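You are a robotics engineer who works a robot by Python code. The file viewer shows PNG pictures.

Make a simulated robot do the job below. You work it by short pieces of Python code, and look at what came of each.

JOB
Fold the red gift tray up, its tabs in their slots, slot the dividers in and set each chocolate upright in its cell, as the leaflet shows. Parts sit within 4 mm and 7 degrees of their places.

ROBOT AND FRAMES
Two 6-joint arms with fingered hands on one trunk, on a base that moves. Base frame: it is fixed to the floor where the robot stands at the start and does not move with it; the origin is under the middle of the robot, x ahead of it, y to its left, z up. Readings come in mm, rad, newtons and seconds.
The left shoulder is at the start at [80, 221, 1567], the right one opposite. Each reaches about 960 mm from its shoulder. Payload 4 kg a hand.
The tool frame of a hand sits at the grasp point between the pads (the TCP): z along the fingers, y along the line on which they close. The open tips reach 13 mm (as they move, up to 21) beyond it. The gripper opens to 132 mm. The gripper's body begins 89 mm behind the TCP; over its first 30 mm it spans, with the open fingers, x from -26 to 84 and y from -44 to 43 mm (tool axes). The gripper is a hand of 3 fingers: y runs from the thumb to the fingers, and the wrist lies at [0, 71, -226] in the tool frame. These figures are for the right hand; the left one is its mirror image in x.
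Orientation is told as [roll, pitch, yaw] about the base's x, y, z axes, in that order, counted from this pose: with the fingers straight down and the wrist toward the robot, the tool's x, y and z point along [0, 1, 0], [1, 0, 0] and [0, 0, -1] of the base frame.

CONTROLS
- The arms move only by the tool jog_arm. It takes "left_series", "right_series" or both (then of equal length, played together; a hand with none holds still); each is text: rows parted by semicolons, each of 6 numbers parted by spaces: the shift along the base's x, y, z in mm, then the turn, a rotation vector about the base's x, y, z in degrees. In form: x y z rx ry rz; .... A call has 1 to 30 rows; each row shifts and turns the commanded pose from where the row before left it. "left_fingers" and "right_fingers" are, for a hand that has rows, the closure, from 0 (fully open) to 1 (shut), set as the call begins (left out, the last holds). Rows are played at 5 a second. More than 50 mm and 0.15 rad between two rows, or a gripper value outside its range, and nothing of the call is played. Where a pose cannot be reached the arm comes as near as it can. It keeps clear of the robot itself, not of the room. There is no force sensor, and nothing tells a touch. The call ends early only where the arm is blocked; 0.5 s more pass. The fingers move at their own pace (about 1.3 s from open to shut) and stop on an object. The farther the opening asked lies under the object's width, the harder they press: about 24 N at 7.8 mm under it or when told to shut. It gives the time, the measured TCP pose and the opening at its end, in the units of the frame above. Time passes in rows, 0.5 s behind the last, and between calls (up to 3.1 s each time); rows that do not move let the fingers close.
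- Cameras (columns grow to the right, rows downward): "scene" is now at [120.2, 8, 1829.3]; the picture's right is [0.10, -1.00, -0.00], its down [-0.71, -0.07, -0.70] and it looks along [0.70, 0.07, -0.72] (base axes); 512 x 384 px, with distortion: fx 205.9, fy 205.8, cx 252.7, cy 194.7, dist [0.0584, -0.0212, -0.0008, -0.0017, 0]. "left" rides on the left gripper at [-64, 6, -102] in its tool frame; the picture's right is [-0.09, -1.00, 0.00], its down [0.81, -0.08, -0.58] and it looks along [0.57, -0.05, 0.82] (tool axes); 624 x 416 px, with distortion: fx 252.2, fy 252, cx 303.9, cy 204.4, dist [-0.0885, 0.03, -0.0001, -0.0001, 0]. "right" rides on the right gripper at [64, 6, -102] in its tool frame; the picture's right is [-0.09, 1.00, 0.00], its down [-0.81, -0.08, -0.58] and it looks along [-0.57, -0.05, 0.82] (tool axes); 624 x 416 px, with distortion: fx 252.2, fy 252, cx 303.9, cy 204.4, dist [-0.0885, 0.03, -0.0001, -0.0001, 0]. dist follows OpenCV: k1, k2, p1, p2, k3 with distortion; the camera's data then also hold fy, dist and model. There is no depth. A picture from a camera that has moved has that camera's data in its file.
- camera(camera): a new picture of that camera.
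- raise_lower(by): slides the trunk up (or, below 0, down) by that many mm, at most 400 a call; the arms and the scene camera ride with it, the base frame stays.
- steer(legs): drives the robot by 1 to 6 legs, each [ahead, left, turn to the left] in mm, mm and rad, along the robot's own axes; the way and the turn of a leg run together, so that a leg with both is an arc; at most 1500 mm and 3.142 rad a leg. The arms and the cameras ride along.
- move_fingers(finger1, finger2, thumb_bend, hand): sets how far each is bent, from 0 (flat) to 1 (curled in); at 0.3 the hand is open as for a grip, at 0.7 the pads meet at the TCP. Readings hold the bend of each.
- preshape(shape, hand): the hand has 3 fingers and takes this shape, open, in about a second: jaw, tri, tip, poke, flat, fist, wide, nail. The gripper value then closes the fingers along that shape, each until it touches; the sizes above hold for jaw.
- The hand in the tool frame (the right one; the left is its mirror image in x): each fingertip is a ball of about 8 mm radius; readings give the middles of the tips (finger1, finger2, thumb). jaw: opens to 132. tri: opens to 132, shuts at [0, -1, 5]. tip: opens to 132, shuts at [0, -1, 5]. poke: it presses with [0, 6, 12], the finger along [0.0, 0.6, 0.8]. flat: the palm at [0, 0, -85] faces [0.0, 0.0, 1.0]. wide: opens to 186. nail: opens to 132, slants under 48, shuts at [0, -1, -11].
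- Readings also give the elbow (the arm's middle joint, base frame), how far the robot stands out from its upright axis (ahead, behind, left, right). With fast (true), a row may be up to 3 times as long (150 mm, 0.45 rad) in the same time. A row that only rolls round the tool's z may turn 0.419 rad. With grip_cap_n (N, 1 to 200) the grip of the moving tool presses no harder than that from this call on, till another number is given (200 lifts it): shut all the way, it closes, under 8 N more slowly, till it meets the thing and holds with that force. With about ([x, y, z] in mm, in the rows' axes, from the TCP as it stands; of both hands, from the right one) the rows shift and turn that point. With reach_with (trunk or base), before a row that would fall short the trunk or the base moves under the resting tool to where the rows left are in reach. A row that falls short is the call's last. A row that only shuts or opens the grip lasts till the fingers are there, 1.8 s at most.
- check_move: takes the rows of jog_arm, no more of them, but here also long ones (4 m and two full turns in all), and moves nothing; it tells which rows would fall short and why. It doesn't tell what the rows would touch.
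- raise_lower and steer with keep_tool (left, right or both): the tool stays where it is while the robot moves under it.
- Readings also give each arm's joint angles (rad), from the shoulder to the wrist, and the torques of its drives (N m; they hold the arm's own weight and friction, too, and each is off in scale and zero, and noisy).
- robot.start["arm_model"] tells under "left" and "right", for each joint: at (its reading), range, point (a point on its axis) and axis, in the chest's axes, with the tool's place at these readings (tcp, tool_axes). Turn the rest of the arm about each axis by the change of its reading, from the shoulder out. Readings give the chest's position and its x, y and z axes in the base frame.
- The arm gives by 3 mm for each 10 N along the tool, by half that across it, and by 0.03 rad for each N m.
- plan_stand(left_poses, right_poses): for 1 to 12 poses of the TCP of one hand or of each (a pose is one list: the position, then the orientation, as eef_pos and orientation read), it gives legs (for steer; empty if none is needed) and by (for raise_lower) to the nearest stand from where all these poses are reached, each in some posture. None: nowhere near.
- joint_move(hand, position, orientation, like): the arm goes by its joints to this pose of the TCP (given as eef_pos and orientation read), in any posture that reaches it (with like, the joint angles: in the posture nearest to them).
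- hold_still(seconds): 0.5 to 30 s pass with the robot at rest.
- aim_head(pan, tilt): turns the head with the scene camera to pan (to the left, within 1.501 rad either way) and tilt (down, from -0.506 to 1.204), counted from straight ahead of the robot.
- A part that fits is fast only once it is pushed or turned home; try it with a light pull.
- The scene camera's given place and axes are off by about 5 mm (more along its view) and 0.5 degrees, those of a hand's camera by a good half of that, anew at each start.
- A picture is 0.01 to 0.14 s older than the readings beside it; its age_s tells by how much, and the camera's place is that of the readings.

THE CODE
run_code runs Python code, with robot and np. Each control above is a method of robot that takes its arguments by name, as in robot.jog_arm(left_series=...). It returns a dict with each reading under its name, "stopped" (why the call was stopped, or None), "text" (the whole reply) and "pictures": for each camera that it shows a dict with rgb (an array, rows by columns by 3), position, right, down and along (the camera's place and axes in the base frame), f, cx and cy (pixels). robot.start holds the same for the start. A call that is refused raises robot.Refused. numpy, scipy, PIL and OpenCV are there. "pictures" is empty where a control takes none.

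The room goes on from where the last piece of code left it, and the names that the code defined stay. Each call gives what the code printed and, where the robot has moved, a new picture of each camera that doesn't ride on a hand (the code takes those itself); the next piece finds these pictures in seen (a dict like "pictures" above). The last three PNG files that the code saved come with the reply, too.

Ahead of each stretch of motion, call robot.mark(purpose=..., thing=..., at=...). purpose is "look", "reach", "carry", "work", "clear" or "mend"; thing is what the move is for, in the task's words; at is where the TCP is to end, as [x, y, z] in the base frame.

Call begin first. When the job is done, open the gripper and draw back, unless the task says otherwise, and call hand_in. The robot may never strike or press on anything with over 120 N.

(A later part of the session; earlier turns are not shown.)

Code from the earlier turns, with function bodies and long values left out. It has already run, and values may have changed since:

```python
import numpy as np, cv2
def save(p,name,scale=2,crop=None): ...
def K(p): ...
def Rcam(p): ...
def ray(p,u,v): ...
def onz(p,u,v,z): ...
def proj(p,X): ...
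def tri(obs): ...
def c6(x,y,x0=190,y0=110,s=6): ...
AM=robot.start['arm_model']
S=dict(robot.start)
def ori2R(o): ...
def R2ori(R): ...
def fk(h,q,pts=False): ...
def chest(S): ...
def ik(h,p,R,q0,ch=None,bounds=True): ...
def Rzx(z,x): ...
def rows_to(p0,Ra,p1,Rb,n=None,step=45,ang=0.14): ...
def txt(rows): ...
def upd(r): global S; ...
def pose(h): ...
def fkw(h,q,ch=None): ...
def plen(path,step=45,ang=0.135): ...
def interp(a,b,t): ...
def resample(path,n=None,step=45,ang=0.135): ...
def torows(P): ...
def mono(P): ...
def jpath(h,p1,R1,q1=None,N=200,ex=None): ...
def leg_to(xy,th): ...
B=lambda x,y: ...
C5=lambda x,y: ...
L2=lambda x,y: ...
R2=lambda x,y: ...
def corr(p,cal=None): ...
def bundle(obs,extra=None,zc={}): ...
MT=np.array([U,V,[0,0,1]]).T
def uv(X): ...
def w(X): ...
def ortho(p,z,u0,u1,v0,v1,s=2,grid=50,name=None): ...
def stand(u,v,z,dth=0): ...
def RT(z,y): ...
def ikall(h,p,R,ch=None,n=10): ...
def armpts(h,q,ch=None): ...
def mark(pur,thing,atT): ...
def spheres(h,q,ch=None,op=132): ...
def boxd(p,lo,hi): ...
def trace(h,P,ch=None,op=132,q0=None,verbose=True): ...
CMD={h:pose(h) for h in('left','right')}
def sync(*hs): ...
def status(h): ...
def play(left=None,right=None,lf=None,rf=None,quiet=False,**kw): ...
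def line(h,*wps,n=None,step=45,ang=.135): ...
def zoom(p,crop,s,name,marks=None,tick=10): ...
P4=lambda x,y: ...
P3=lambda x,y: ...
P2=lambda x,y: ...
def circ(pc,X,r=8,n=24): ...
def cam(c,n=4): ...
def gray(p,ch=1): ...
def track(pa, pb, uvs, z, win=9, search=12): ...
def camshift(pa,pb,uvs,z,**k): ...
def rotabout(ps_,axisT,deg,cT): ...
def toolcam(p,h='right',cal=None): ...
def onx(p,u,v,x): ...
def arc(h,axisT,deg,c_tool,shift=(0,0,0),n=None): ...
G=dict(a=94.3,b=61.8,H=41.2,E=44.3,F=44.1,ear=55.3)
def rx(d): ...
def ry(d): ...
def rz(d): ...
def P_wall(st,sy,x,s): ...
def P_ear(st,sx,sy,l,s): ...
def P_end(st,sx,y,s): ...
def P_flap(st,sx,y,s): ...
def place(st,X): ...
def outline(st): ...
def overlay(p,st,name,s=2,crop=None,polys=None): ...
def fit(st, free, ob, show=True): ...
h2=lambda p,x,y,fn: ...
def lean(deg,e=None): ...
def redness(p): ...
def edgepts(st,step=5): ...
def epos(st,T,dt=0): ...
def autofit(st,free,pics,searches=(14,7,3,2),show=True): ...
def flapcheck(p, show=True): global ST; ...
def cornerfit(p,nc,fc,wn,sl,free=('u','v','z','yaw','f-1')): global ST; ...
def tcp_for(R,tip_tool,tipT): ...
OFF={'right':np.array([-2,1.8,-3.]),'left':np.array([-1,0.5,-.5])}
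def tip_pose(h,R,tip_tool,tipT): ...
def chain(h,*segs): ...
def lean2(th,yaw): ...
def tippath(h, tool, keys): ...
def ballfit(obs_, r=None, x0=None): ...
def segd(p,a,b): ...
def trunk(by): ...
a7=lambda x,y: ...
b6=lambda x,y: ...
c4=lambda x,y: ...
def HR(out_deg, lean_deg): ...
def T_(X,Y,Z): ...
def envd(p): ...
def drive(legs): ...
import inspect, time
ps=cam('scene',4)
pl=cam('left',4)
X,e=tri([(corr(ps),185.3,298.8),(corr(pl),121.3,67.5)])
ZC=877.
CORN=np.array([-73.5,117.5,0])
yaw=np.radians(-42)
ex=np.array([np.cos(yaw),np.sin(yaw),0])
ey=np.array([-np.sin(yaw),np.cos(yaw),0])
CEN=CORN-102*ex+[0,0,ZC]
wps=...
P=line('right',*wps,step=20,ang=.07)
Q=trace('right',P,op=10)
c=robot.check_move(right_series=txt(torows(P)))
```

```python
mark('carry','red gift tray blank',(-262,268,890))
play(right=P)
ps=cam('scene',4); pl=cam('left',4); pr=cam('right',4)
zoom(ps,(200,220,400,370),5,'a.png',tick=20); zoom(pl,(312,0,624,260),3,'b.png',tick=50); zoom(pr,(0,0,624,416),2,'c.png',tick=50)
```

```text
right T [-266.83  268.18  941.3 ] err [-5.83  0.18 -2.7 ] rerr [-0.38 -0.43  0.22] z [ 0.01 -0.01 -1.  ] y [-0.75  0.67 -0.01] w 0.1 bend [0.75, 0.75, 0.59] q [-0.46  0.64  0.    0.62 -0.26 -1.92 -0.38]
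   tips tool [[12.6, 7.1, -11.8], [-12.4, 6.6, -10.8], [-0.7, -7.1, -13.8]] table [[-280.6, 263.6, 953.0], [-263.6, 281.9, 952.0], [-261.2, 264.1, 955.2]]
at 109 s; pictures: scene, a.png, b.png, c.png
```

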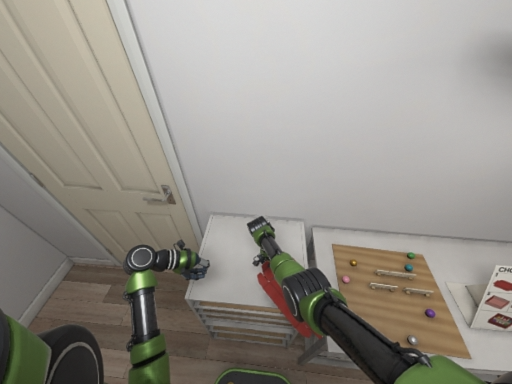

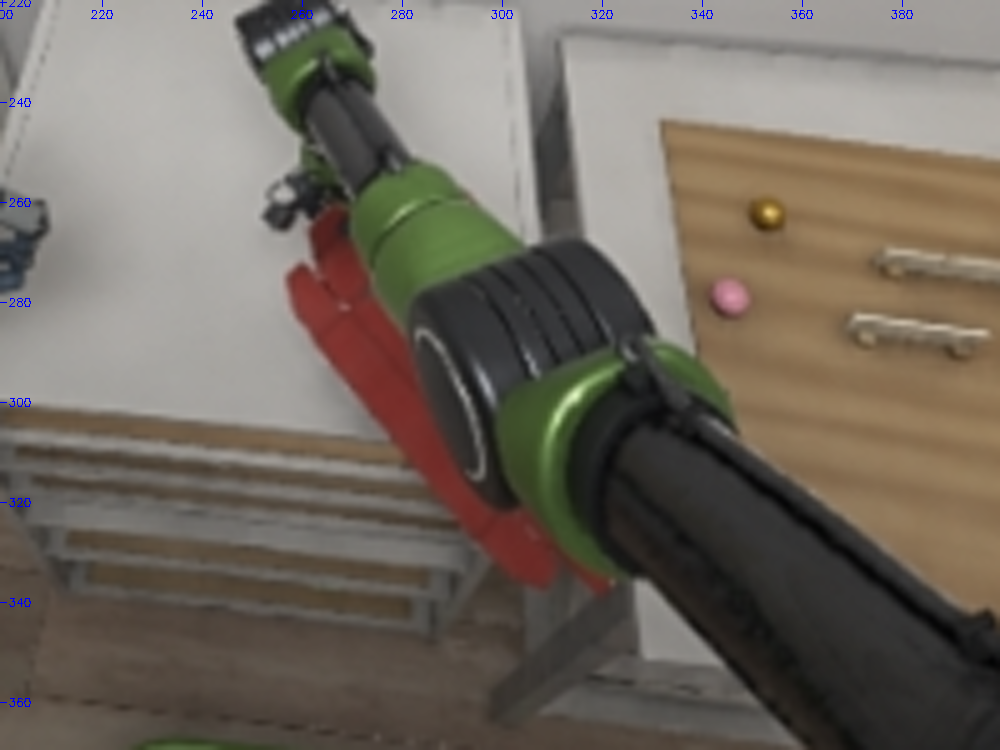

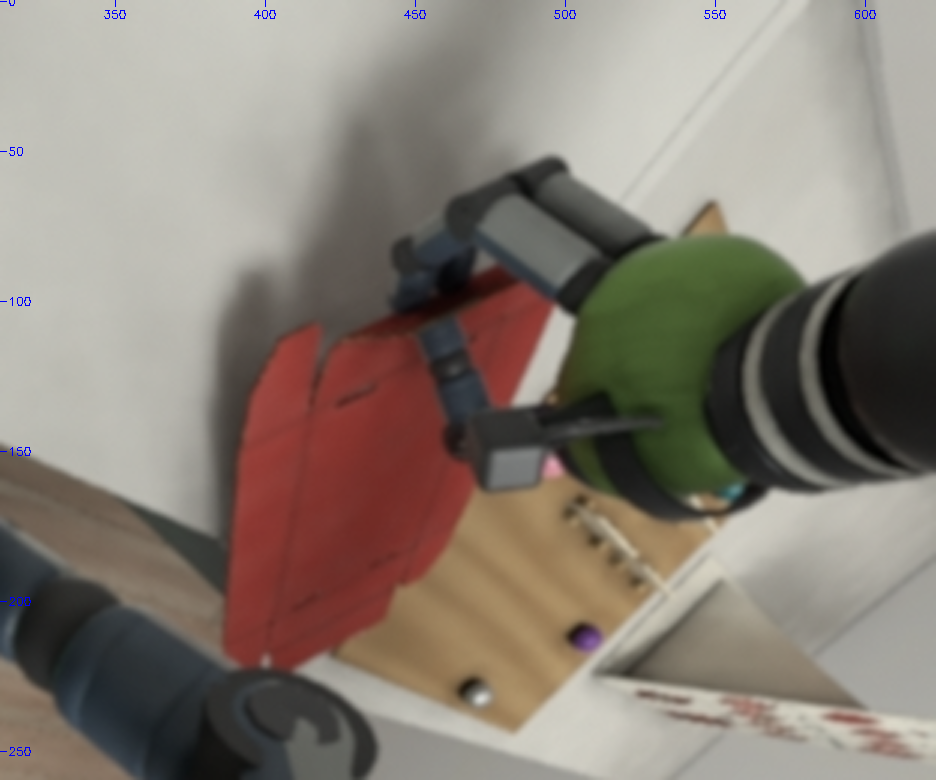

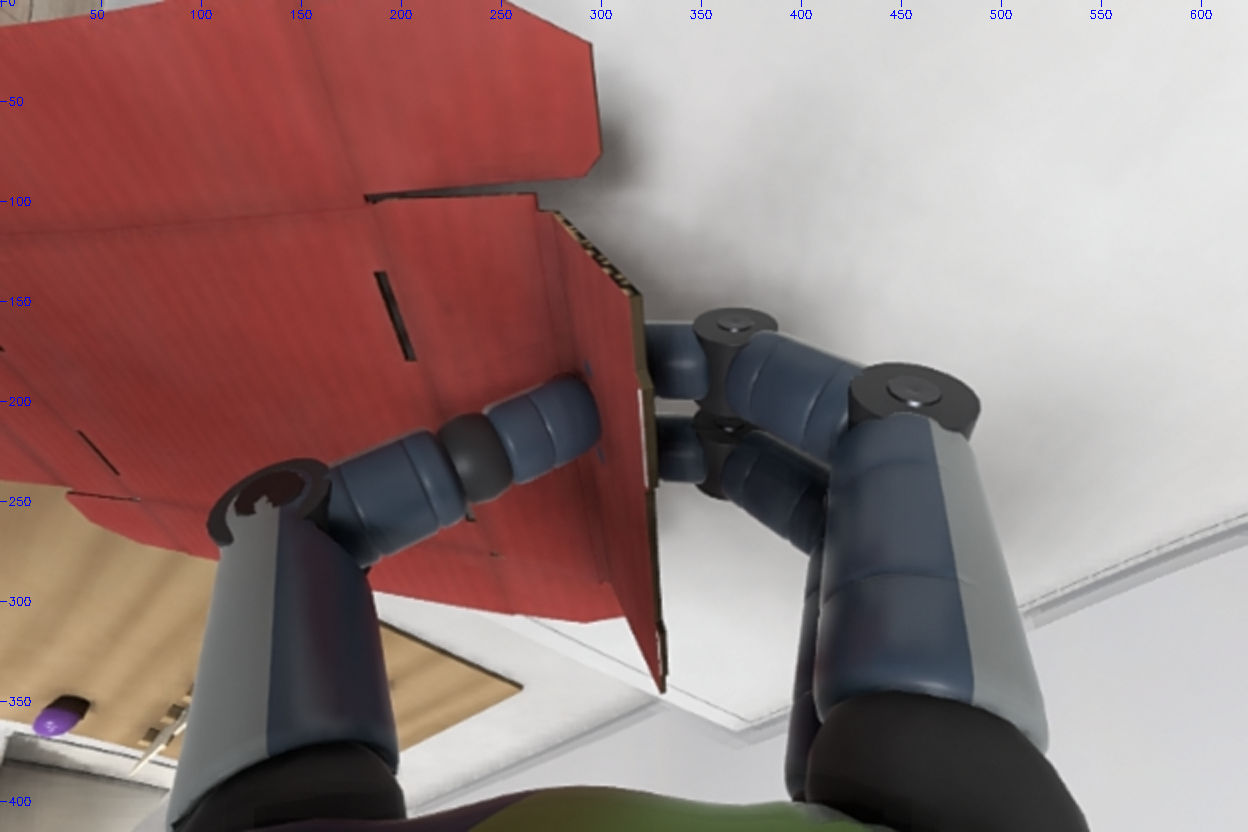

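```python
ST={'u':-145,'v':190,'z':905,'yaw':-42,'pitch':15,'roll':0,'n-1':5,'f-1':70}
ob=[h2(pr,380,271,lambda s:[-91.5,-45.1,0]),h2(pr,410,360.5,lambda s:[-91.5,-19.2,0]),
h2(pr,591,43,lambda s:P_ear(s,-1,-1,55.3,23)),h2(pr,602,152,lambda s:P_ear(s,-1,-1,55.3,5)),h2(pr,536,194,lambda s:P_end(s,-1,-60.9,G['E'])),
h2(pr,80,431,lambda s:[91.5,19.2,0]),h2(pr,119,474,lambda s:[91.5,45.1,0]),
(pl,312+337/3,405/3,lambda s:[-91.5,-45.1,0]),(pl,312+377/3,386/3,lambda s:[-91.5,-19.2,0]),(pl,312+294/3,609/3,lambda s:[91.5,-45.1,0]),(pl,312+398/3,554/3,lambda s:[91.5,45.1,0])]
ST=fit(ST,['u','v','z','yaw','pitch','roll','n-1'],ob)
overlay(pr,ST,'a.png',2); overlay(pl,ST,'b.png',4,(360,50,560,250))
print('crease',place(ST,P_flap(ST,-1,0,0)),'far',place(ST,[94.3,0,0]))
```

```text
{'u': -152.0, 'v': 191.7, 'z': 904.4, 'yaw': -41.1, 'pitch': 13.5, 'roll': 1.6, 'n-1': 10.5} res [1.4 2.5 1.8 1.2 1.5 0.9 1.  1.  0.2 1.8 0.6]
crease [-251.74  278.37  944.41] far [-82.83 131.42 882.48]
at 109 s; pictures: a.png, b.png
```

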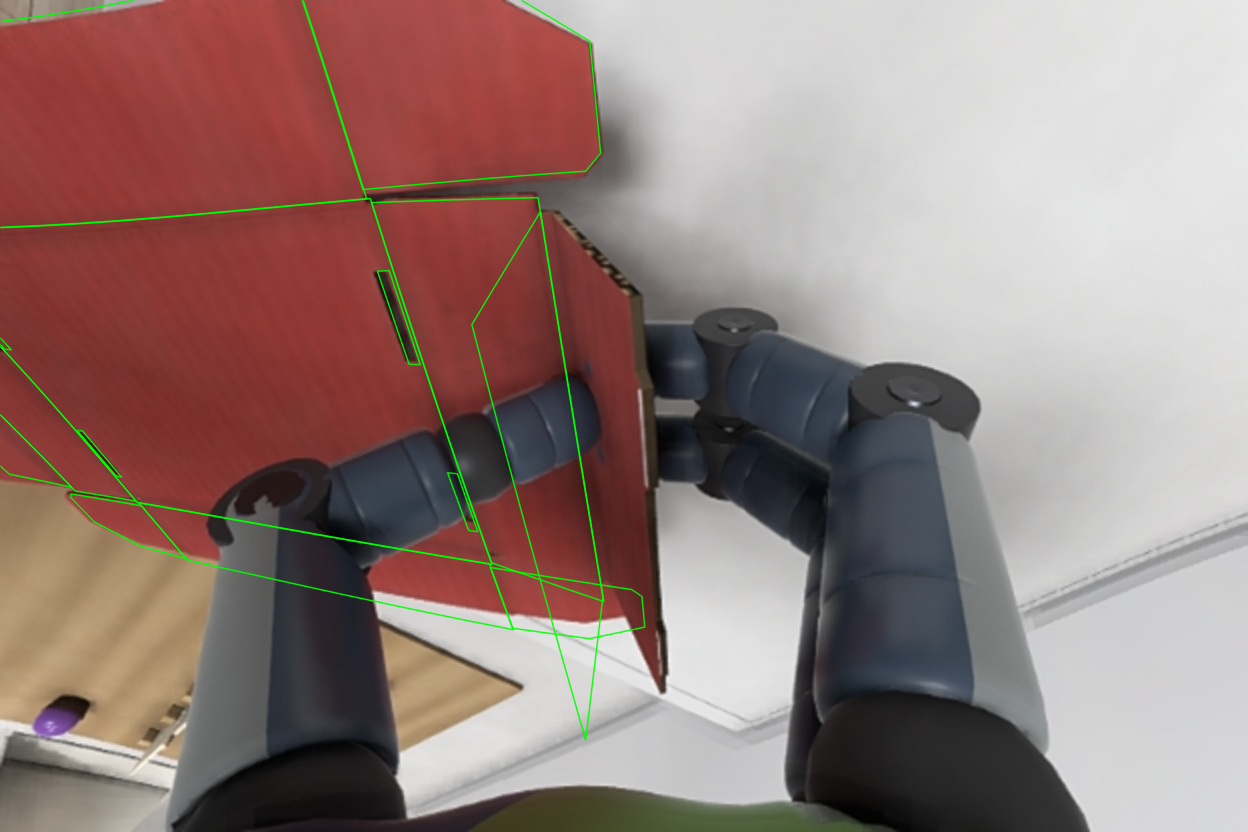

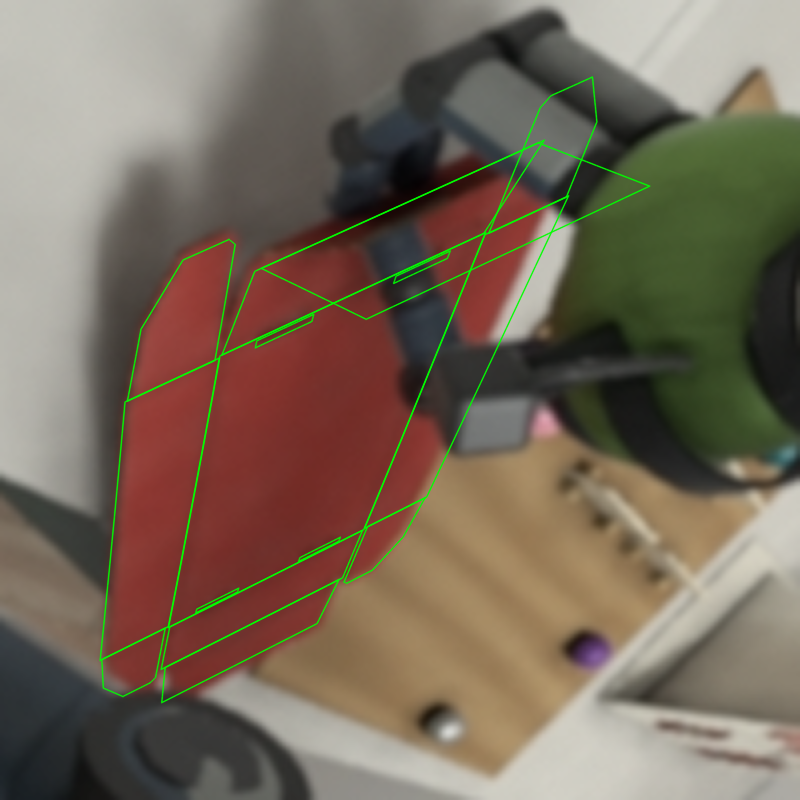

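```python
def tool_on(p,u,v,x):
    h=p['cam']; P0=np.array(p['S'][h+'_eef_pos']); R=ori2R(p['S'][h+'_orientation']); o,d=ray(corr(p),u,v); o=R.T@(o-P0); d=R.T@d; return (o+d*(x-o[0])/d[0]).round(1)
zoom(pl,(140,130,460,330),4,'a.png',tick=20)
for n,(u,v),x in [('thumb tip',(304,187),0),('thumb dj',(334,209),0),('thumb mj',(408,239),-10),('f tip',(291,165),-12),('f dj',(249,160),-21),('f mj',(182,197),-22)]:
    print(n,tool_on(pl,u,v,x))
```

```text
thumb tip [ 0.  -3.2 11.8]
thumb dj [  0.  -17.3  -5.9]
thumb mj [-10.  -39.7 -35. ]
f tip [-12.    4.3  11.7]
f dj [-21.   21.5  -5.2]
f mj [-22.   36.5 -36.7]
at 109 s; pictures: a.png
```

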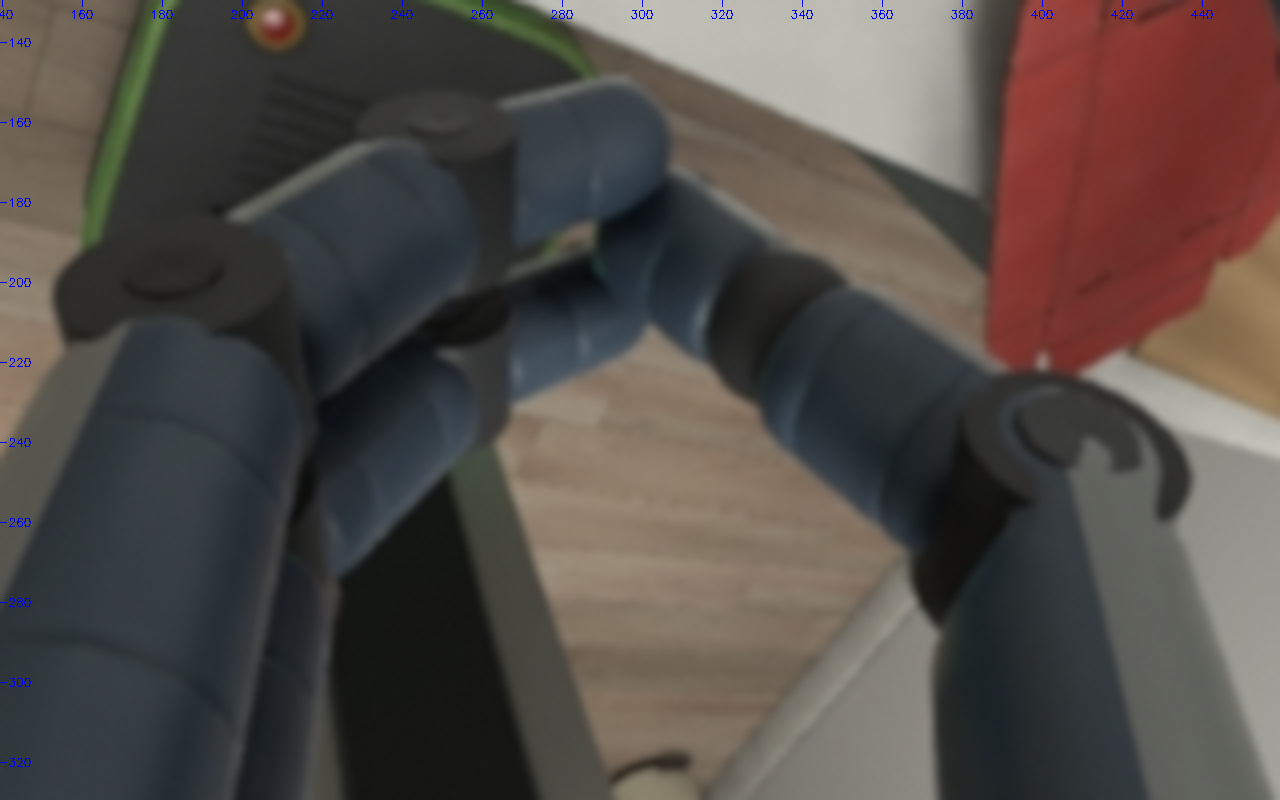

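```python
mark('carry','red gift tray blank',(-267,268,882))
trunk(-60)
ps=cam('scene',4); pl=cam('left',4); pr=cam('right',4)
zoom(pl,(312,0,624,260),3,'b.png',tick=50); zoom(pr,(0,0,624,416),2,'c.png',tick=50)
```

```text
chest [184.8, -104.7, 1525.2] []
right T [-267.92  267.46  882.2 ] err [-6.92 -0.54 -1.8 ] rerr [-0.46 -0.51  0.22] z [ 0.01 -0.01 -1.  ] y [-0.75  0.67 -0.01] w 0.1 bend [0.75, 0.75, 0.59] q [-0.46  0.65  0.    0.61 -0.26 -1.92 -0.38]
   tips tool [[11.5, 6.8, -11.0], [-12.4, 6.6, -10.8], [-0.7, -7.1, -13.8]] table [[-280.8, 263.5, 893.1], [-264.7, 281.2, 892.9], [-262.3, 263.4, 896.1]]
at 111 s; pictures: scene, b.png, c.png
```

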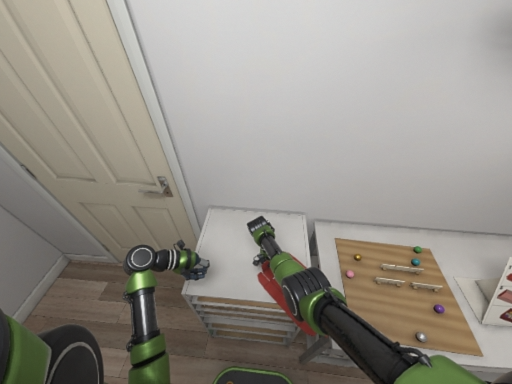

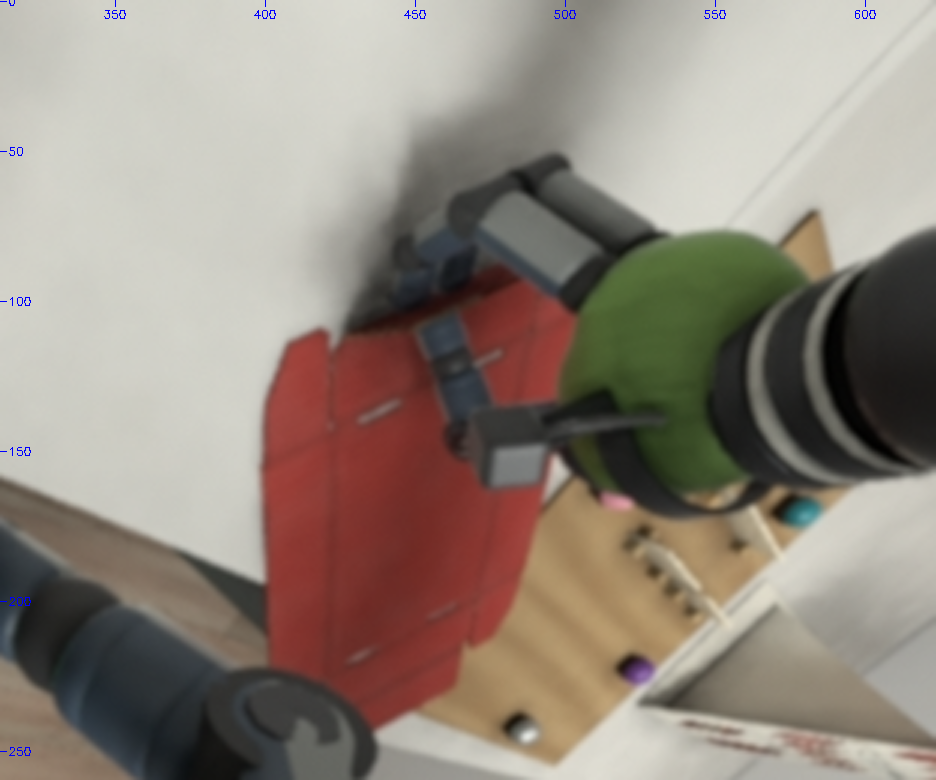

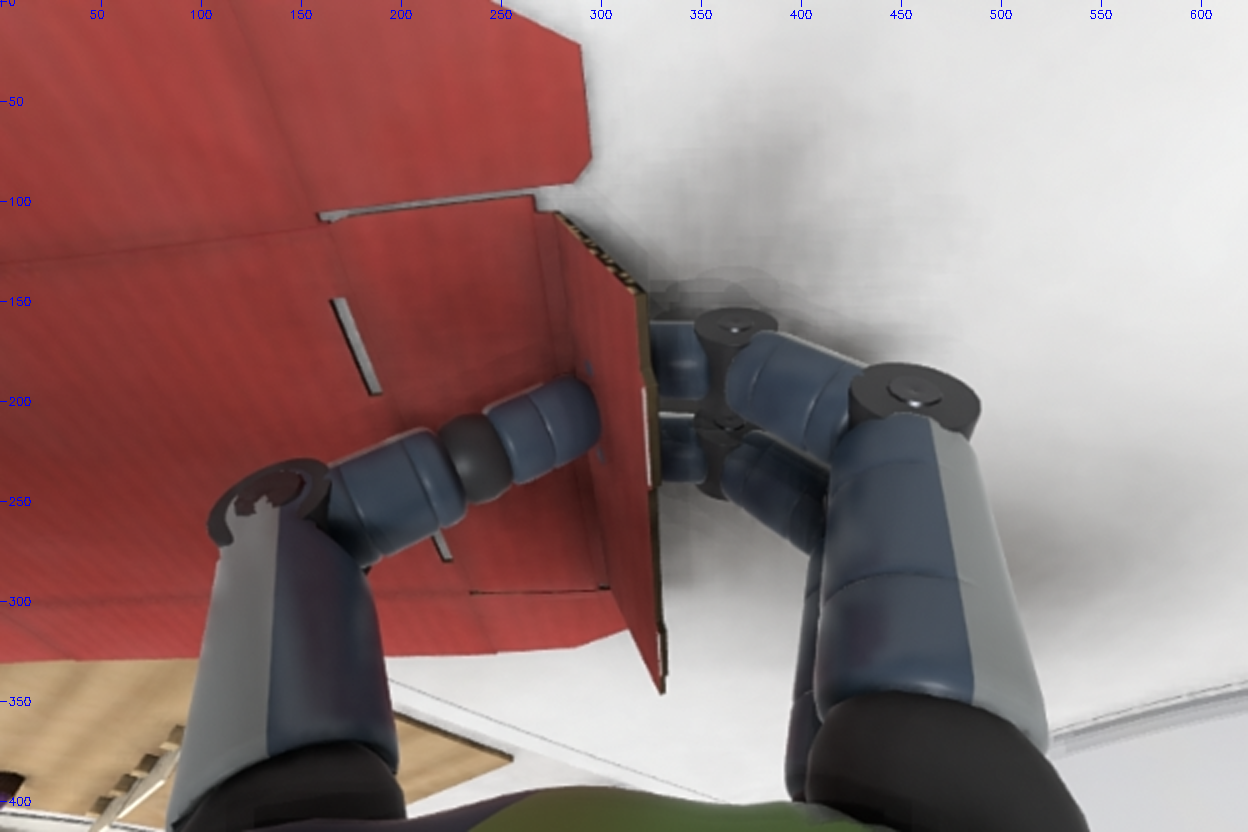

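```python
ST={'u':-147,'v':187,'z':879,'yaw':-42,'pitch':0,'roll':0,'n-1':5,'f-1':70}
ob=[h2(pr,337,299,lambda s:[-91.5,-45.1,0]),h2(pr,376,395,lambda s:[-91.5,-19.2,0]),h2(pr,447,561,lambda s:[-91.5,45.1,0]),
h2(pr,581,45,lambda s:P_ear(s,-1,-1,55.3,23)),h2(pr,592,157,lambda s:P_ear(s,-1,-1,55.3,5)),h2(pr,535,195,lambda s:P_end(s,-1,-60.9,G['E'])),h2(pr,597,587,lambda s:P_end(s,-1,60.9,G['E'])),
(pl,312+358/3,422/3,lambda s:[-91.5,-45.1,0]),(pl,312+401/3,402/3,lambda s:[-91.5,-19.2,0]),(pl,312+502/3,352/3,lambda s:[-91.5,45.1,0]),(pl,312+345/3,662/3,lambda s:[91.5,-45.1,0]),(pl,312+457/3,604/3,lambda s:[91.5,45.1,0])]
ST=fit(ST,['u','v','z','yaw','n-1'],ob)
overlay(pr,ST,'a.png',2); overlay(pl,ST,'b.png',4,(360,60,560,260))

def settray(st):
    global ex,ey,CEN,YAW
    YAW=st['yaw']; y=np.radians(YAW); ex=np.array([np.cos(y),np.sin(y),0]); ey=np.array([-np.sin(y),np.cos(y),0]); CEN=np.array([st['u'],st['v'],st['z']])
def TT(p): d=np.array(p)-CEN; return np.stack([d@ex,d@ey,d[...,2]],-1)
def handsph(h,p,R,op,nail=False):
    # spheres of the hand in the table frame
    sx=1 if h=='right' else -1; out=[]; dz=-16 if nail else 0
    for x,s in((12,1),(-12,1),(0,-1)):
        t=np.array([x,s*((5 if s>0 else 3)+op*(.52 if s>0 else .545)),(5 if s>0 else 3.5)+dz])
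        dj=t+[0,s*((16 if s>0 else 13)-op*.1+(4 if nail else 0)),-13-op*.055+(4 if nail else 0)]; mj=np.array([x,s*(38+op*.2+(6 if nail else 0)),-37-op*.07+dz*.4]); bj=np.array([x,s*30,-88])
        for a,b,r0,r1,n,nm in((t,dj,8,9,3,'tip'),(dj,mj,9,11,4,'mid'),(mj,bj,12,13,5,'prox')):
            for k in np.linspace(0,1,n): out.append((a+(b-a)*k,r0+(r1-r0)*k,('thumb ' if s<0 else 'f ')+nm))
    for y in(-20,0,20):
        for z in(-112,-135): out.append((np.array([0,y,z]),28,'body'))
    out+=[(np.array([sx*64,6,-106]),20,'cam'),(np.array([sx*40,6,-112]),14,'cam')]
    for t in(0,.33,.66,1): out.append((np.array([0,15,-150])+t*np.array([0,56,-76]),44+8*(t==1),'wrist'))
    return np.array([uv(p+R@o[0]) for o in out]),np.array([o[1] for o in out]),[o[2] for o in out]
def handgap(PL,opl,PR,opr,nl=False,nr=False):
    n=max(len(PL),len(PR)); best=(1e9,)
    for i in range(n):
        a,ra,na=handsph('left',*PL[min(i,len(PL)-1)],opl,nl); b,rb,nb=handsph('right',*PR[min(i,len(PR)-1)],opr,nr)
        D=np.linalg.norm(a[:,None]-b[None],axis=2)-ra[:,None]-rb[None]; k=np.unravel_index(D.argmin(),D.shape)
        if D[k]<best[0]: best=(round(float(D[k]),1),na[k[0]],nb[k[1]],i)
    return best
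def panels(st):
    a,b,H,E,F=G['a'],G['b'],G['H'],G['E'],G['F']; g=lambda x0,x1,y0,y1:[(x,y) for x in np.linspace(x0,x1,int(abs(x1-x0)/3)+2) for y in np.linspace(y0,y1,int(abs(y1-y0)/3)+2)]
    D={'base':[[x,y,0] for x,y in g(-a,a,-b,b)]}
    for s in(-1,1):
        D['w%+d'%s]=[P_wall(st,s,x,h) for x,h in g(-a+1,a-1,0,H)]; D['n%+d'%s]=[P_end(st,s,y,h) for y,h in g(-60.9,60.9,0,E)]; D['f%+d'%s]=[P_flap(st,s,y,h) for y,h in g(-57,57,0,F)]
        for s2 in(-1,1): D['e%+d%+d'%(s,s2)]=[P_ear(st,s,s2,l,h) for l,h in g(0,55.3,2,40) if h<37-(l-33)*14/22.3+1]
    return {k:place(st,v) for k,v in D.items()}
from scipy.spatial import cKDTree
def traygap(h,P,op,st,nail=False,lim=15):
    D={k:cKDTree(v) for k,v in panels(st).items()}; best={}
    for i,(p,R) in enumerate(P):
        a,r,n=handsph(h,p+MT@OFF[h],R,op,nail)
        for k,t in D.items():
            d=t.query(a)[0]-r; j=d.argmin()
            if d[j]<min(lim,best.get(k,(1e9,))[0]): best[k]=(round(float(d[j]),1),n[j],i)
        d=np.array([boxd(x,[-620,CORN[1],0],[CORN[0],600,ZC]) for x in a])-r; j=d.argmin()
        if d[j]<min(lim,best.get('cab',(1e9,))[0]): best['cab']=(round(float(d[j]),1),n[j],i)
    return best
settray(ST); print('corner in tray',TT(CORN+[0,0,ZC]))
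```

```text
{'u': -148.7, 'v': 185.2, 'z': 881.8, 'yaw': -42.2, 'n-1': 0.6} res [2.2 1.1 0.6 1.8 2.  2.9 1.4 1.1 0.9 1.4 2.5 1.9]
corner in tray [101.16   0.27  -4.77]
at 111 s; pictures: a.png, b.png
```

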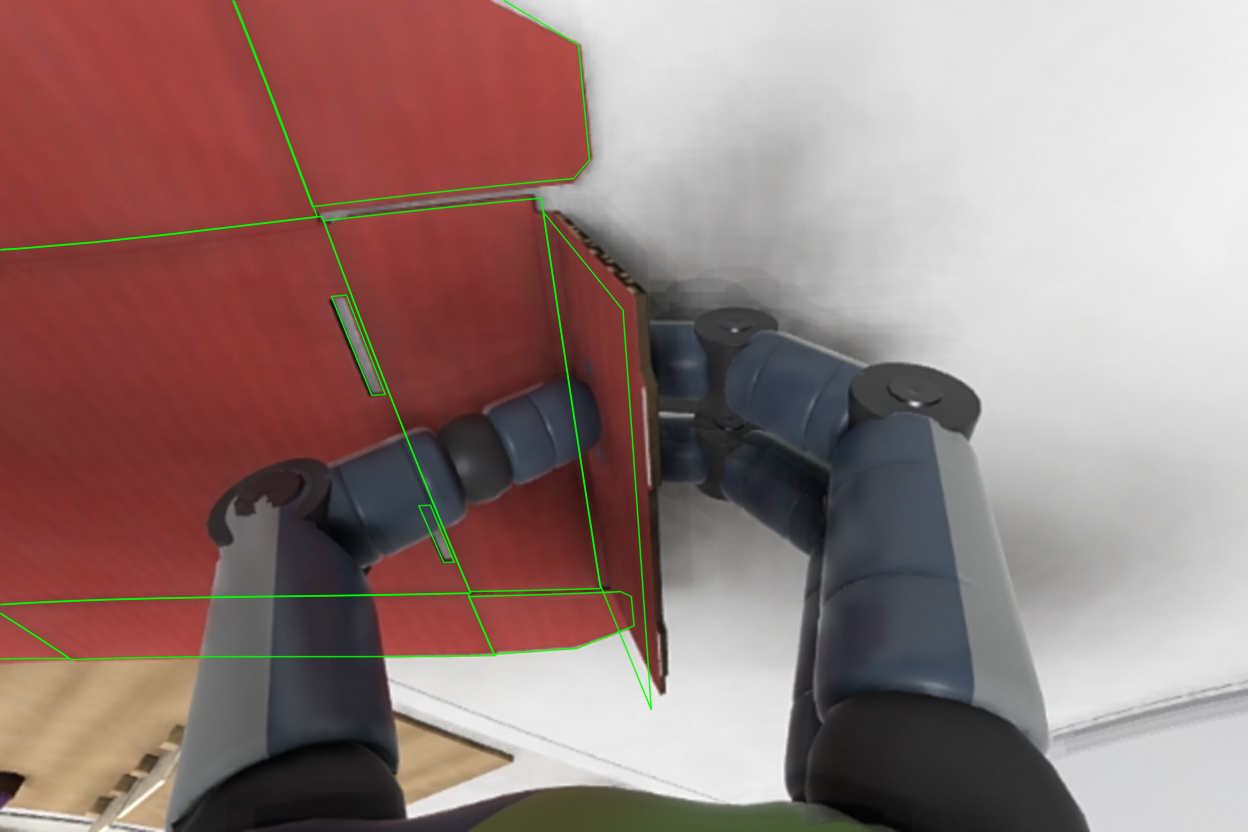

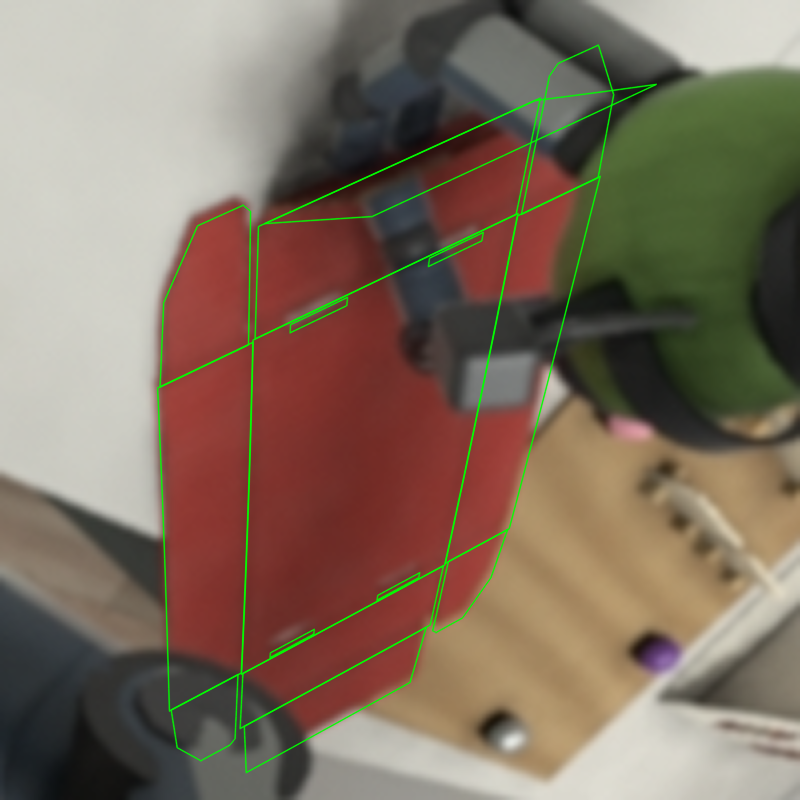

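```python
ZC=879.; ST.update(z=880.5); ST['n-1']=0; settray(ST)
OFF['right']=np.array([-5.,0,-2.5]); OFF['left']=np.array([.7,2.,-2.])
def FT(op): return np.array([0,5+op*.52,5.])   # middle of the two finger tips in the tool frame
def hook(sy,th,X=55,rho=32,off=9.5):
    t=np.radians(th); return T_(X,sy*(G['b']+rho*np.cos(t)+off*np.sin(t)),rho*np.sin(t)-off*np.cos(t))
c0=dict(CMD)
P1=line('right',(uv(CMD['right'][0])+[3,-3,32],HR(138,-3)),n=3); P1=[P1[0]]+P1[:1]+P1
CMD['right']=P1[-1]
RB=HR(YAW+90-8,22)
P2=tippath('right',FT(66),[(HR(125,0),T_(-120,5,85),2),(HR(85,10),T_(-20,70,80),6),(RB,T_(55,118,35),6),(RB,T_(55,121,-12),2),(RB,T_(55,112,-19),1),(RB,T_(55,98,-19),1)])
CMD['right']=P2[-1]
P3=tippath('right',FT(66),[(RB,hook(1,t),1) for t in (0,15,30,45,60,75,90,100,110)])
RH=HR(215,15)
L2=tippath('left',FT(0),[(HR(208,18),T_(-190,-200,150),6),(RH,T_(-60,-30,70),7),(RH,T_(-40,0,30),2),(RH,T_(-40,0,12),2)])
CMD.update(c0)
Q=trace('right',P1+P2[1:]+P3[1:],op=66); print(Q[:,3].round(2),Q[:,5].round(2)); QL=trace('left',L2,op=0)
print(handgap(L2,0,P2,100),handgap(L2[-1:],0,P3,66))
print(traygap('right',P2,66,ST),traygap('left',L2,0,ST))
for i,t in enumerate((0,15,30,45,60,75,90,100,110)): print(t,traygap('right',P3[i+1:i+2],66,{**ST,'w+1':t}),traygap('left',L2[-1:],0,{**ST,'w+1':t}))
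```

```text
right ikerr 80.4 maxdq 0.43 q6 -2.01 -1.85 q7 -0.44 0.55 {'leaflet': (462, 'fore', 19), 'table': (23, 'finger', 22), 'cab': (-7, 'finger', 2), 'wall': (136, 'fore', 12), 'div': (188, 'fore', 22)}
[0.63 0.63 0.63 0.76 0.84 0.87 0.75 0.31 0.03 0.03 0.03 0.03 0.03 0.03 0.03 0.03 0.03 0.03 0.03 0.03 0.03 0.03 0.03 0.03 0.03 0.03 0.03 0.03 0.03 0.03 0.03 0.03 0.03] [-1.92 -1.92 -1.92 -1.98 -2.01 -2.01 -2.01 -2.01 -1.92 -1.95 -1.97 -2.   -2.01 -2.01 -2.01 -2.01 -2.01 -2.   -1.98 -1.96 -1.91 -1.87 -1.85 -1.85 -1.87 -1.89 -1.91 -1.92
 -1.94 -1.95 -1.95 -1.95 -1.95]
left ikerr 0.0 maxdq 0.11 q6 -1.75 -0.66 q7 1.9 2.55 {'leaflet': (738, 'finger', 15), 'table': (176, 'finger', 17), 'cab': (8, 'finger', 17), 'wall': (321, 'cam', 17), 'div': (379, 'finger', 17)}
(57.1, 'thumb prox', 'thumb prox', 18) (51.6, 'body', 'cam', 9)
{'f-1': (8.5, 'f tip', 1), 'w+1': (1.8, 'f tip', 18), 'base': (3.8, 'thumb tip', 17), 'cab': (5.2, 'thumb tip', 17)} {'base': (4.0, 'f tip', 17), 'cab': (5.5, 'f tip', 17)}
0 {'base': (13.3, 'thumb tip', 0), 'w+1': (-4.7, 'f tip', 0), 'cab': (12.9, 'f tip', 0)} {'base': (4.0, 'f tip', 0), 'cab': (5.5, 'f tip', 0)}
15 {'w+1': (-3.0, 'f tip', 0), 'cab': (13.8, 'f tip', 0)} {'base': (4.0, 'f tip', 0), 'cab': (5.5, 'f tip', 0)}
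30 {'w+1': (-1.1, 'f tip', 0)} {'base': (4.0, 'f tip', 0), 'cab': (5.5, 'f tip', 0)}
45 {'w+1': (0.4, 'f tip', 0)} {'base': (4.0, 'f tip', 0), 'cab': (5.5, 'f tip', 0)}
60 {'w+1': (0.1, 'f tip', 0)} {'base': (4.0, 'f tip', 0), 'cab': (5.5, 'f tip', 0)}
75 {'w+1': (-0.1, 'f tip', 0)} {'base': (4.0, 'f tip', 0), 'cab': (5.5, 'f tip', 0)}
90 {'w+1': (-0.2, 'f tip', 0)} {'base': (4.0, 'f tip', 0), 'cab': (5.5, 'f tip', 0)}
100 {'w+1': (-0.1, 'f tip', 0)} {'base': (4.0, 'f tip', 0), 'cab': (5.5, 'f tip', 0)}
110 {'w+1': (-0.1, 'f tip', 0)} {'base': (4.0, 'f tip', 0), 'cab': (5.5, 'f tip', 0)}
at 111 s; pictures: none, as the robot has not moved
```

```python
def TH_(op): return np.array([0,-3-op*.545,3.5])
def scan(h,tipT,tool,outs,lean_,ch=None):
    res=[]
    for o in outs:
        R=HR(o,lean_); p=w(tipT)-R@tool; sol=ikall(h,p,R,ch) if ch is not None else ikall(h,p,R)
        res.append((o,[np.round(q[[3,4,5,6]],1).tolist() for q in sol if q[3]>.3]))
    return res
t0=time.time()
for r in scan('right',hook(1,60),FT(66),(48,20,0,-20),22): print(r)
for r in scan('right',hook(1,60),TH_(66),(-132,-110,-90),-22): print(r)
for r in scan('left',hook(1,60,40),TH_(66),(228,210),-22): print('L',r)
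print(time.time()-t0)
```

```text
(48, [])
(20, [])
(0, [[1.4, -2.1, 1.8, -1.8], [1.4, 1.1, -1.8, 1.4]])
(-20, [[1.5, -2.1, 1.5, -1.6], [1.5, 1.1, -1.5, 1.6]])
(-132, [[1.7, -0.2, -1.5, -2.4]])
(-110, [[1.7, -0.1, -1.4, -2.8]])
(-90, [])
L (228, [])
L (210, [[0.6, 0.1, -1.1, 2.9]])
11.97905158996582
at 111 s; pictures: none, as the robot has not moved
```

```python
def armsph(h,q,ch=None):
    s,e,wr=armpts(h,q,ch); a=[s+(e-s)*t for t in np.linspace(0,1,7)]+[e+(wr-e)*t for t in np.linspace(0,1,9)[1:]]
    return np.array(a),np.array([62]*7+[45]*7+[52]),['upper']*7+['fore']*8
def fullgap(PL,opl,QL,PR,opr,QR,ch=None):
    best=(1e9,)
    for i in range(max(len(PL),len(PR))):
        il,ir=min(i,len(PL)-1),min(i,len(PR)-1)
        A=[handsph('left',*PL[il],opl),armsph('left',QL[il],ch)]; B=[handsph('right',*PR[ir],opr),armsph('right',QR[ir],ch)]
        a,ra,na=np.vstack([A[0][0],A[1][0]]),np.r_[A[0][1],A[1][1]],A[0][2]+A[1][2]; b,rb,nb=np.vstack([B[0][0],B[1][0]]),np.r_[B[0][1],B[1][1]],B[0][2]+B[1][2]
        D=np.linalg.norm(a[:,None]-b[None],axis=2)-ra[:,None]-rb[None]; k=np.unravel_index(D.argmin(),D.shape)
        if D[k]<best[0]: best=(round(float(D[k]),1),na[k[0]],nb[k[1]],i)
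    return best
c0=dict(CMD); OA=YAW+270
CMD['right']=P1[-1]
RB=HR(OA,-22); RA=HR(OA,22)
P2=tippath('right',TH_(66),[(HR(150,-3),T_(-85,5,75),2),(HR(195,-12),T_(0,70,70),6),(RB,T_(55,118,30),6),(RB,T_(55,121,-12),2),(RB,T_(55,112,-19),1),(RB,T_(55,100,-19),1)])
CMD['right']=P2[-1]
THS=(0,15,30,45,60,75,90,100,110)
P3=tippath('right',TH_(66),[(RB,hook(1,t),1) for t in THS])
CMD['right']=P3[-1]
P4=tippath('right',FT(66),[(HR(OA,-10),T_(55,0,80),2),(HR(OA,15),T_(55,-105,45),5),(RA,T_(55,-121,-12),3),(RA,T_(55,-112,-19),1),(RA,T_(55,-100,-19),1)]+[(RA,hook(-1,t),1) for t in THS])
CMD.update(c0)
PR=P1+P2[1:]+P3[1:]+P4[1:]
Q=trace('right',PR,op=66); print(Q[:,3].round(1),Q[:,5].round(1),Q[:,6].round(1))
for o,l in ((215,15),(190,20),(170,20),(150,20)):
    RH=HR(o,l); L2=tippath('left',FT(0),[(HR(200,20),T_(-190,-200,150),6),(RH,T_(-60,-30,70),7),(RH,T_(-40,0,30),2),(RH,T_(-40,0,12),2)])
    QL=trace('left',L2,op=0); n=len(P1)+len(P2)-2
    print(o,l,fullgap(L2,0,QL,P2,66,Q[len(P1)-1:]),fullgap(L2[-1:],0,QL[-1:],PR[n:],66,Q[n:]),traygap('left',L2,0,ST),traygap('left',L2[-1:],0,{**ST,'w+1':110,'w-1':110}))
print(traygap('right',P2,66,ST))
```

```text
right ikerr 38.2 maxdq 0.18 q6 -2.01 -1.32 q7 -2.48 -0.39 {'leaflet': (540, 'cam', 21), 'table': (37, 'finger', 22), 'cab': (-7, 'finger', 2), 'wall': (221, 'fore', 2), 'div': (213, 'finger', 21)}
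[0.6 0.6 0.6 0.8 0.8 0.9 0.9 1.1 1.2 1.4 1.5 1.5 1.6 1.7 1.7 1.7 1.7 1.6 1.6 1.6 1.5 1.5 1.5 1.5 1.5 1.6 1.6 1.6 1.7 1.7 1.7 1.7 1.7 1.8 1.9 1.9 2.  2.  2.  2.  1.9 1.8
 1.7 1.7 1.7 1.7 1.8 1.8 1.8 1.9 1.9 1.9 1.9 1.9] [-1.9 -1.9 -1.9 -2.  -2.  -2.  -2.  -2.  -2.  -2.  -2.  -1.9 -1.8 -1.7 -1.7 -1.6 -1.6 -1.5 -1.5 -1.5 -1.4 -1.3 -1.3 -1.3 -1.4 -1.4 -1.4 -1.4 -1.5 -1.5 -1.5 -1.5 -1.5
 -1.5 -1.5 -1.4 -1.4 -1.4 -1.4 -1.5 -1.5 -1.5 -1.5 -1.5 -1.4 -1.4 -1.5 -1.5 -1.5 -1.5 -1.4 -1.4 -1.4 -1.4] [-0.4 -0.4 -0.4 -0.4 -0.4 -0.4 -0.6 -0.8 -0.9 -1.1 -1.3 -1.4 -1.6 -1.7 -1.8 -2.  -2.1 -2.2 -2.3 -2.5 -2.5 -2.5 -2.4 -2.4 -2.4 -2.4 -2.4 -2.4 -2.4 -2.4 -2.4 -2.4 -2.4
 -2.4 -2.3 -2.2 -2.1 -2.  -1.8 -1.7 -1.6 -1.5 -1.4 -1.4 -1.5 -1.5 -1.5 -1.5 -1.6 -1.6 -1.6 -1.6 -1.7 -1.7]
left ikerr 0.0 maxdq 0.12 q6 -1.75 -0.66 q7 1.9 2.55 {'leaflet': (738, 'finger', 15), 'table': (176, 'finger', 17), 'cab': (8, 'finger', 17), 'wall': (321, 'cam', 17), 'div': (379, 'finger', 17)}
215 15 (55.8, 'thumb prox', 'f prox', 18) (15.6, 'fore', 'wrist', 18) {'base': (4.0, 'f tip', 17), 'cab': (5.5, 'f tip', 17)} {'base': (4.0, 'f tip', 0), 'w-1': (-5.7, 'f prox', 0), 'cab': (5.5, 'f tip', 0)}
left ikerr 0.0 maxdq 0.11 q6 -1.75 -0.98 q7 1.82 1.98 {'leaflet': (741, 'finger', 15), 'table': (175, 'finger', 17), 'cab': (7, 'finger', 17), 'wall': (300, 'cam', 17), 'div': (378, 'finger', 17)}
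190 20 (48.8, 'thumb prox', 'f prox', 18) (46.9, 'thumb prox', 'f prox', 1) {'base': (4.1, 'f tip', 17), 'cab': (5.5, 'f tip', 17)} {'base': (4.1, 'f tip', 0), 'w-1': (-7.2, 'f prox', 0), 'e-1-1': (13.3, 'f prox', 0), 'cab': (5.5, 'f tip', 0)}
left ikerr 0.0 maxdq 0.12 q6 -1.75 -1.29 q7 1.56 1.96 {'leaflet': (741, 'finger', 16), 'table': (175, 'finger', 17), 'cab': (7, 'finger', 17), 'wall': (286, 'cam', 15), 'div': (378, 'finger', 17)}
170 20 (45.1, 'thumb prox', 'f prox', 18) (42.5, 'thumb prox', 'f prox', 1) {'base': (4.1, 'f tip', 17), 'cab': (5.5, 'f tip', 17)} {'base': (4.1, 'f tip', 0), 'w-1': (1.5, 'f prox', 0), 'e-1-1': (13.3, 'f prox', 0), 'cab': (5.5, 'f tip', 0)}
left ikerr 0.0 maxdq 0.17 q6 -1.75 -1.55 q7 1.3 1.96 {'leaflet': (743, 'finger', 17), 'table': (176, 'finger', 17), 'cab': (7, 'finger', 17), 'wall': (256, 'fore', 17), 'div': (380, 'finger', 17)}
150 20 (45.5, 'thumb prox', 'f prox', 18) (40.1, 'thumb prox', 'f tip', 6) {'base': (4.0, 'f tip', 17), 'cab': (5.5, 'f tip', 17)} {'base': (4.0, 'f tip', 0), 'w-1': (14.5, 'f prox', 0), 'cab': (5.5, 'f tip', 0)}
{'f-1': (11.6, 'f tip', 1), 'w+1': (1.9, 'thumb tip', 18), 'base': (1.0, 'f tip', 18), 'cab': (2.4, 'f tip', 17)}
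at 111 s; pictures: none, as the robot has not moved
```

```python
c0=dict(CMD); OA=YAW+270; OP=80
p0=uv(CMD['right'][0])
P1=chain('right',((p0,HR(138,0)),1),((p0+[0,0,8],HR(138,-3)),1),((p0+[4,-4,24],HR(140,-7)),1),((p0+[12,-11,44],HR(143,-12)),1),((p0+[26,-23,60],HR(148,-17)),1))
CMD['right']=P1[-1]
RB=HR(OA,-25); RA=HR(OA,25)
P2=tippath('right',TH_(OP),[(HR(185,-22),T_(0,55,60),6),(RB,T_(55,120,32),7)])
CMD.update(c0)
RH=HR(160,15); L2=tippath('left',FT(0),[(HR(198,20),T_(-185,-215,160),4),(HR(180,18),T_(-120,-110,120),6),(RH,T_(-45,-15,55),6),(RH,T_(-35,0,24),2),(RH,T_(-35,0,11),1),(RH,T_(-35,0,5.5),2)])
PR=P1+P2[1:]; Q=trace('right',PR,op=40); QL=trace('left',L2,op=0); print(Q[:,5].round(2),len(PR),len(L2))
print(fullgap(L2,0,QL,PR,OP,Q),traygap('left',L2,0,ST),traygap('left',L2[-1:],0,{**ST,'w+1':110,'w-1':110}))
print(traygap('right',P1[1:],44,{**ST,'f-1':75},nail=True),traygap('right',P2,132,ST))
print(robot.check_move(right_series=txt(torows(PR)))['text'][:200]); print(np.abs(np.array(torows(PR))).max(0),np.abs(np.array(torows(L2))).max(0))
```

```text
right ikerr 5.9 maxdq 0.23 q6 -2.01 -1.51 q7 -2.5 -0.39 {'leaflet': (544, 'cam', 18), 'table': (94, 'finger', 18), 'cab': (-7, 'finger', 1), 'wall': (221, 'fore', 1), 'div': (237, 'finger', 18)}
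left ikerr 0.0 maxdq 0.11 q6 -1.75 -1.39 q7 1.49 1.95 {'leaflet': (733, 'finger', 21), 'table': (169, 'finger', 21), 'cab': (1, 'finger', 21), 'wall': (287, 'fore', 18), 'div': (374, 'finger', 21)}
[-1.92 -1.92 -1.96 -2.01 -2.01 -2.01 -1.99 -1.96 -1.93 -1.89 -1.85 -1.81 -1.76 -1.71 -1.67 -1.62 -1.58 -1.54 -1.51] 19 22
(21.0, 'thumb prox', 'f tip', 16) {'base': (-2.4, 'f tip', 21), 'cab': (-1.0, 'f tip', 21)} {'base': (-2.4, 'f tip', 0), 'w-1': (8.5, 'f prox', 0), 'cab': (-1.0, 'f tip', 0)}
{'n-1': (5.5, 'thumb tip', 0), 'cab': (5.5, 'f tip', 0), 'f-1': (5.2, 'f tip', 2)} {}
right hand would fall short: row 4 (row 4: joint 5 at its end (1 is at the shoulder); short by 18.0 mm and 0.07 rad; another posture of the arm reaches the last pose; with reach_with the robot looks f
[12.69 17.28 20.    4.62  2.23  6.16] [20.06  7.76 15.5   0.32  0.39  3.33]
at 111 s; pictures: scene
```

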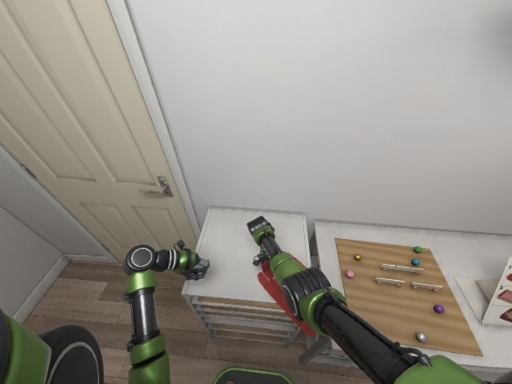

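```python
c0=dict(CMD); ch=(chest(S)[0]+[0,0,58],chest(S)[1])
for h in CMD: CMD[h]=(CMD[h][0]+[0,0,58],CMD[h][1])
def planB():
    P2=tippath('right',TH_(OP),[(HR(150,-8),T_(-75,0,55),3),(HR(190,-20),T_(5,65,55),7),(RB,T_(55,120,32),6)])
    L2=tippath('left',FT(0),[(HR(198,20),T_(-185,-215,190),4),(HR(180,18),T_(-120,-110,135),6),(RH,T_(-45,-15,60),6),(RH,T_(-35,0,24),2),(RH,T_(-35,0,11),1),(RH,T_(-35,0,5.5),2)])
    return P2,L2
P2,L2=planB()
CMD['right']=P2[-1]
P3=tippath('right',TH_(OP),[(RB,T_(55,121,-12),2),(RB,T_(55,112,-19),1),(RB,T_(55,100,-19),1)]+[(RB,hook(1,t),1) for t in THS])
CMD['right']=P3[-1]
P4=tippath('right',FT(OP),[(HR(OA,-10),T_(55,0,85),2),(HR(OA,15),T_(55,-105,50),6),(RA,T_(55,-121,-12),3),(RA,T_(55,-112,-19),1),(RA,T_(55,-100,-19),1)]+[(RA,hook(-1,t),1) for t in THS])
CMD.update(c0)
PR=P2+P3[1:]+P4[1:]; Q=trace('right',PR,ch,op=OP); QL=trace('left',L2,ch,op=0); print(Q[:,5].round(2),Q[:,3].min(),QL[:,3].min())
print(fullgap(L2,0,QL,P2,OP,Q,ch),fullgap(L2[-1:],0,QL[-1:],PR[16:],OP,Q[16:],ch),traygap('right',P2,132,{**ST,'f-1':75}),traygap('right',P3[:5],OP,ST),traygap('right',P4[:14],OP,{**ST,'w+1':100}))
```

```text
right ikerr 0.0 maxdq 0.18 q6 -1.94 -1.19 q7 -2.47 -0.39 {'leaflet': (541, 'cam', 18), 'table': (38, 'finger', 19), 'cab': (17, 'finger', 20), 'wall': (221, 'fore', 0), 'div': (214, 'finger', 18)}
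left ikerr 0.0 maxdq 0.14 q6 -1.75 -1.26 q7 1.28 1.9 {'leaflet': (733, 'finger', 21), 'table': (169, 'finger', 21), 'cab': (1, 'finger', 21), 'wall': (287, 'fore', 18), 'div': (374, 'finger', 21)}
[-1.92 -1.94 -1.94 -1.92 -1.89 -1.85 -1.81 -1.76 -1.71 -1.66 -1.6  -1.55 -1.5  -1.45 -1.41 -1.37 -1.34 -1.28 -1.21 -1.19 -1.2  -1.24 -1.26 -1.29 -1.32 -1.34 -1.36 -1.38
 -1.38 -1.39 -1.35 -1.3  -1.27 -1.25 -1.25 -1.28 -1.32 -1.39 -1.41 -1.44 -1.47 -1.43 -1.39 -1.38 -1.4  -1.41 -1.4  -1.4  -1.38 -1.36 -1.34 -1.32] 0.6281291880632944 0.6971793640800338
(39.5, 'thumb prox', 'f tip', 18) (31.3, 'thumb prox', 'f mid', 5) {} {'w+1': (1.4, 'thumb tip', 4), 'base': (11.0, 'f tip', 3), 'cab': (12.5, 'f tip', 3)} {'w+1': (-4.1, 'thumb tip', 0), 'w-1': (4.4, 'f tip', 13), 'base': (13.8, 'thumb tip', 13)}
at 111 s; pictures: none, as the robot has not moved
```

```python
p0=uv(CMD['right'][0])
P1=chain('right',((p0,HR(138,0)),1),((p0-9*ex+[0,0,3],HR(138,-3)),1))
print(robot.check_move(right_series=txt(torows(P1)))['text'][:100])
mark('clear','red gift tray blank',p0-9*ex+[0,0,61])
play(right=P1,rf=1-46/132)
trunk(58)
r=upd(robot.preshape(shape='jaw',hand='right'))
pl=cam('left',4); pr=cam('right',4)
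overlay(pr,ST,'a.png',2); overlay(pl,ST,'b.png',4,(350,50,550,250))
```

```text
every row is in reach
right fingertips at the last pose, as now bent (base frame): [[447.0, 372.0, 8
right T [-274.9   273.88  885.  ] err [-7.23 -0.16 -2.  ] rerr [-0.25 -0.11  0.23] z [-0.04  0.03 -1.  ] y [-0.74  0.67  0.05] w 45.4 bend [0.6, 0.6, 0.48] q [-0.45  0.61  0.    0.7  -0.24 -1.92 -0.39]
   tips tool [[12.2, 31.2, -11.7], [-12.4, 30.9, -10.6], [-0.3, -32.2, -11.2]] table [[-305.8, 285.2, 898.2], [-289.3, 303.4, 897.0], [-250.3, 252.3, 894.6]]
chest [185.0, -105.0, 1583.0] []
right T [-273.88  274.11  941.  ] err [-6.21  0.07 -4.  ] rerr [-0.18 -0.02  0.23] z [-0.04  0.03 -1.  ] y [-0.74  0.67  0.05] w 45.4 bend [0.6, 0.6, 0.48] q [-0.45  0.61  0.    0.7  -0.24 -1.91 -0.39]
   tips tool [[12.2, 31.2, -11.7], [-12.4, 30.9, -10.6], [-0.3, -32.2, -11.2]] table [[-304.8, 285.4, 954.3], [-288.2, 303.6, 953.1], [-249.3, 252.5, 950.6]]
at 115 s; pictures: scene, a.png, b.png
```

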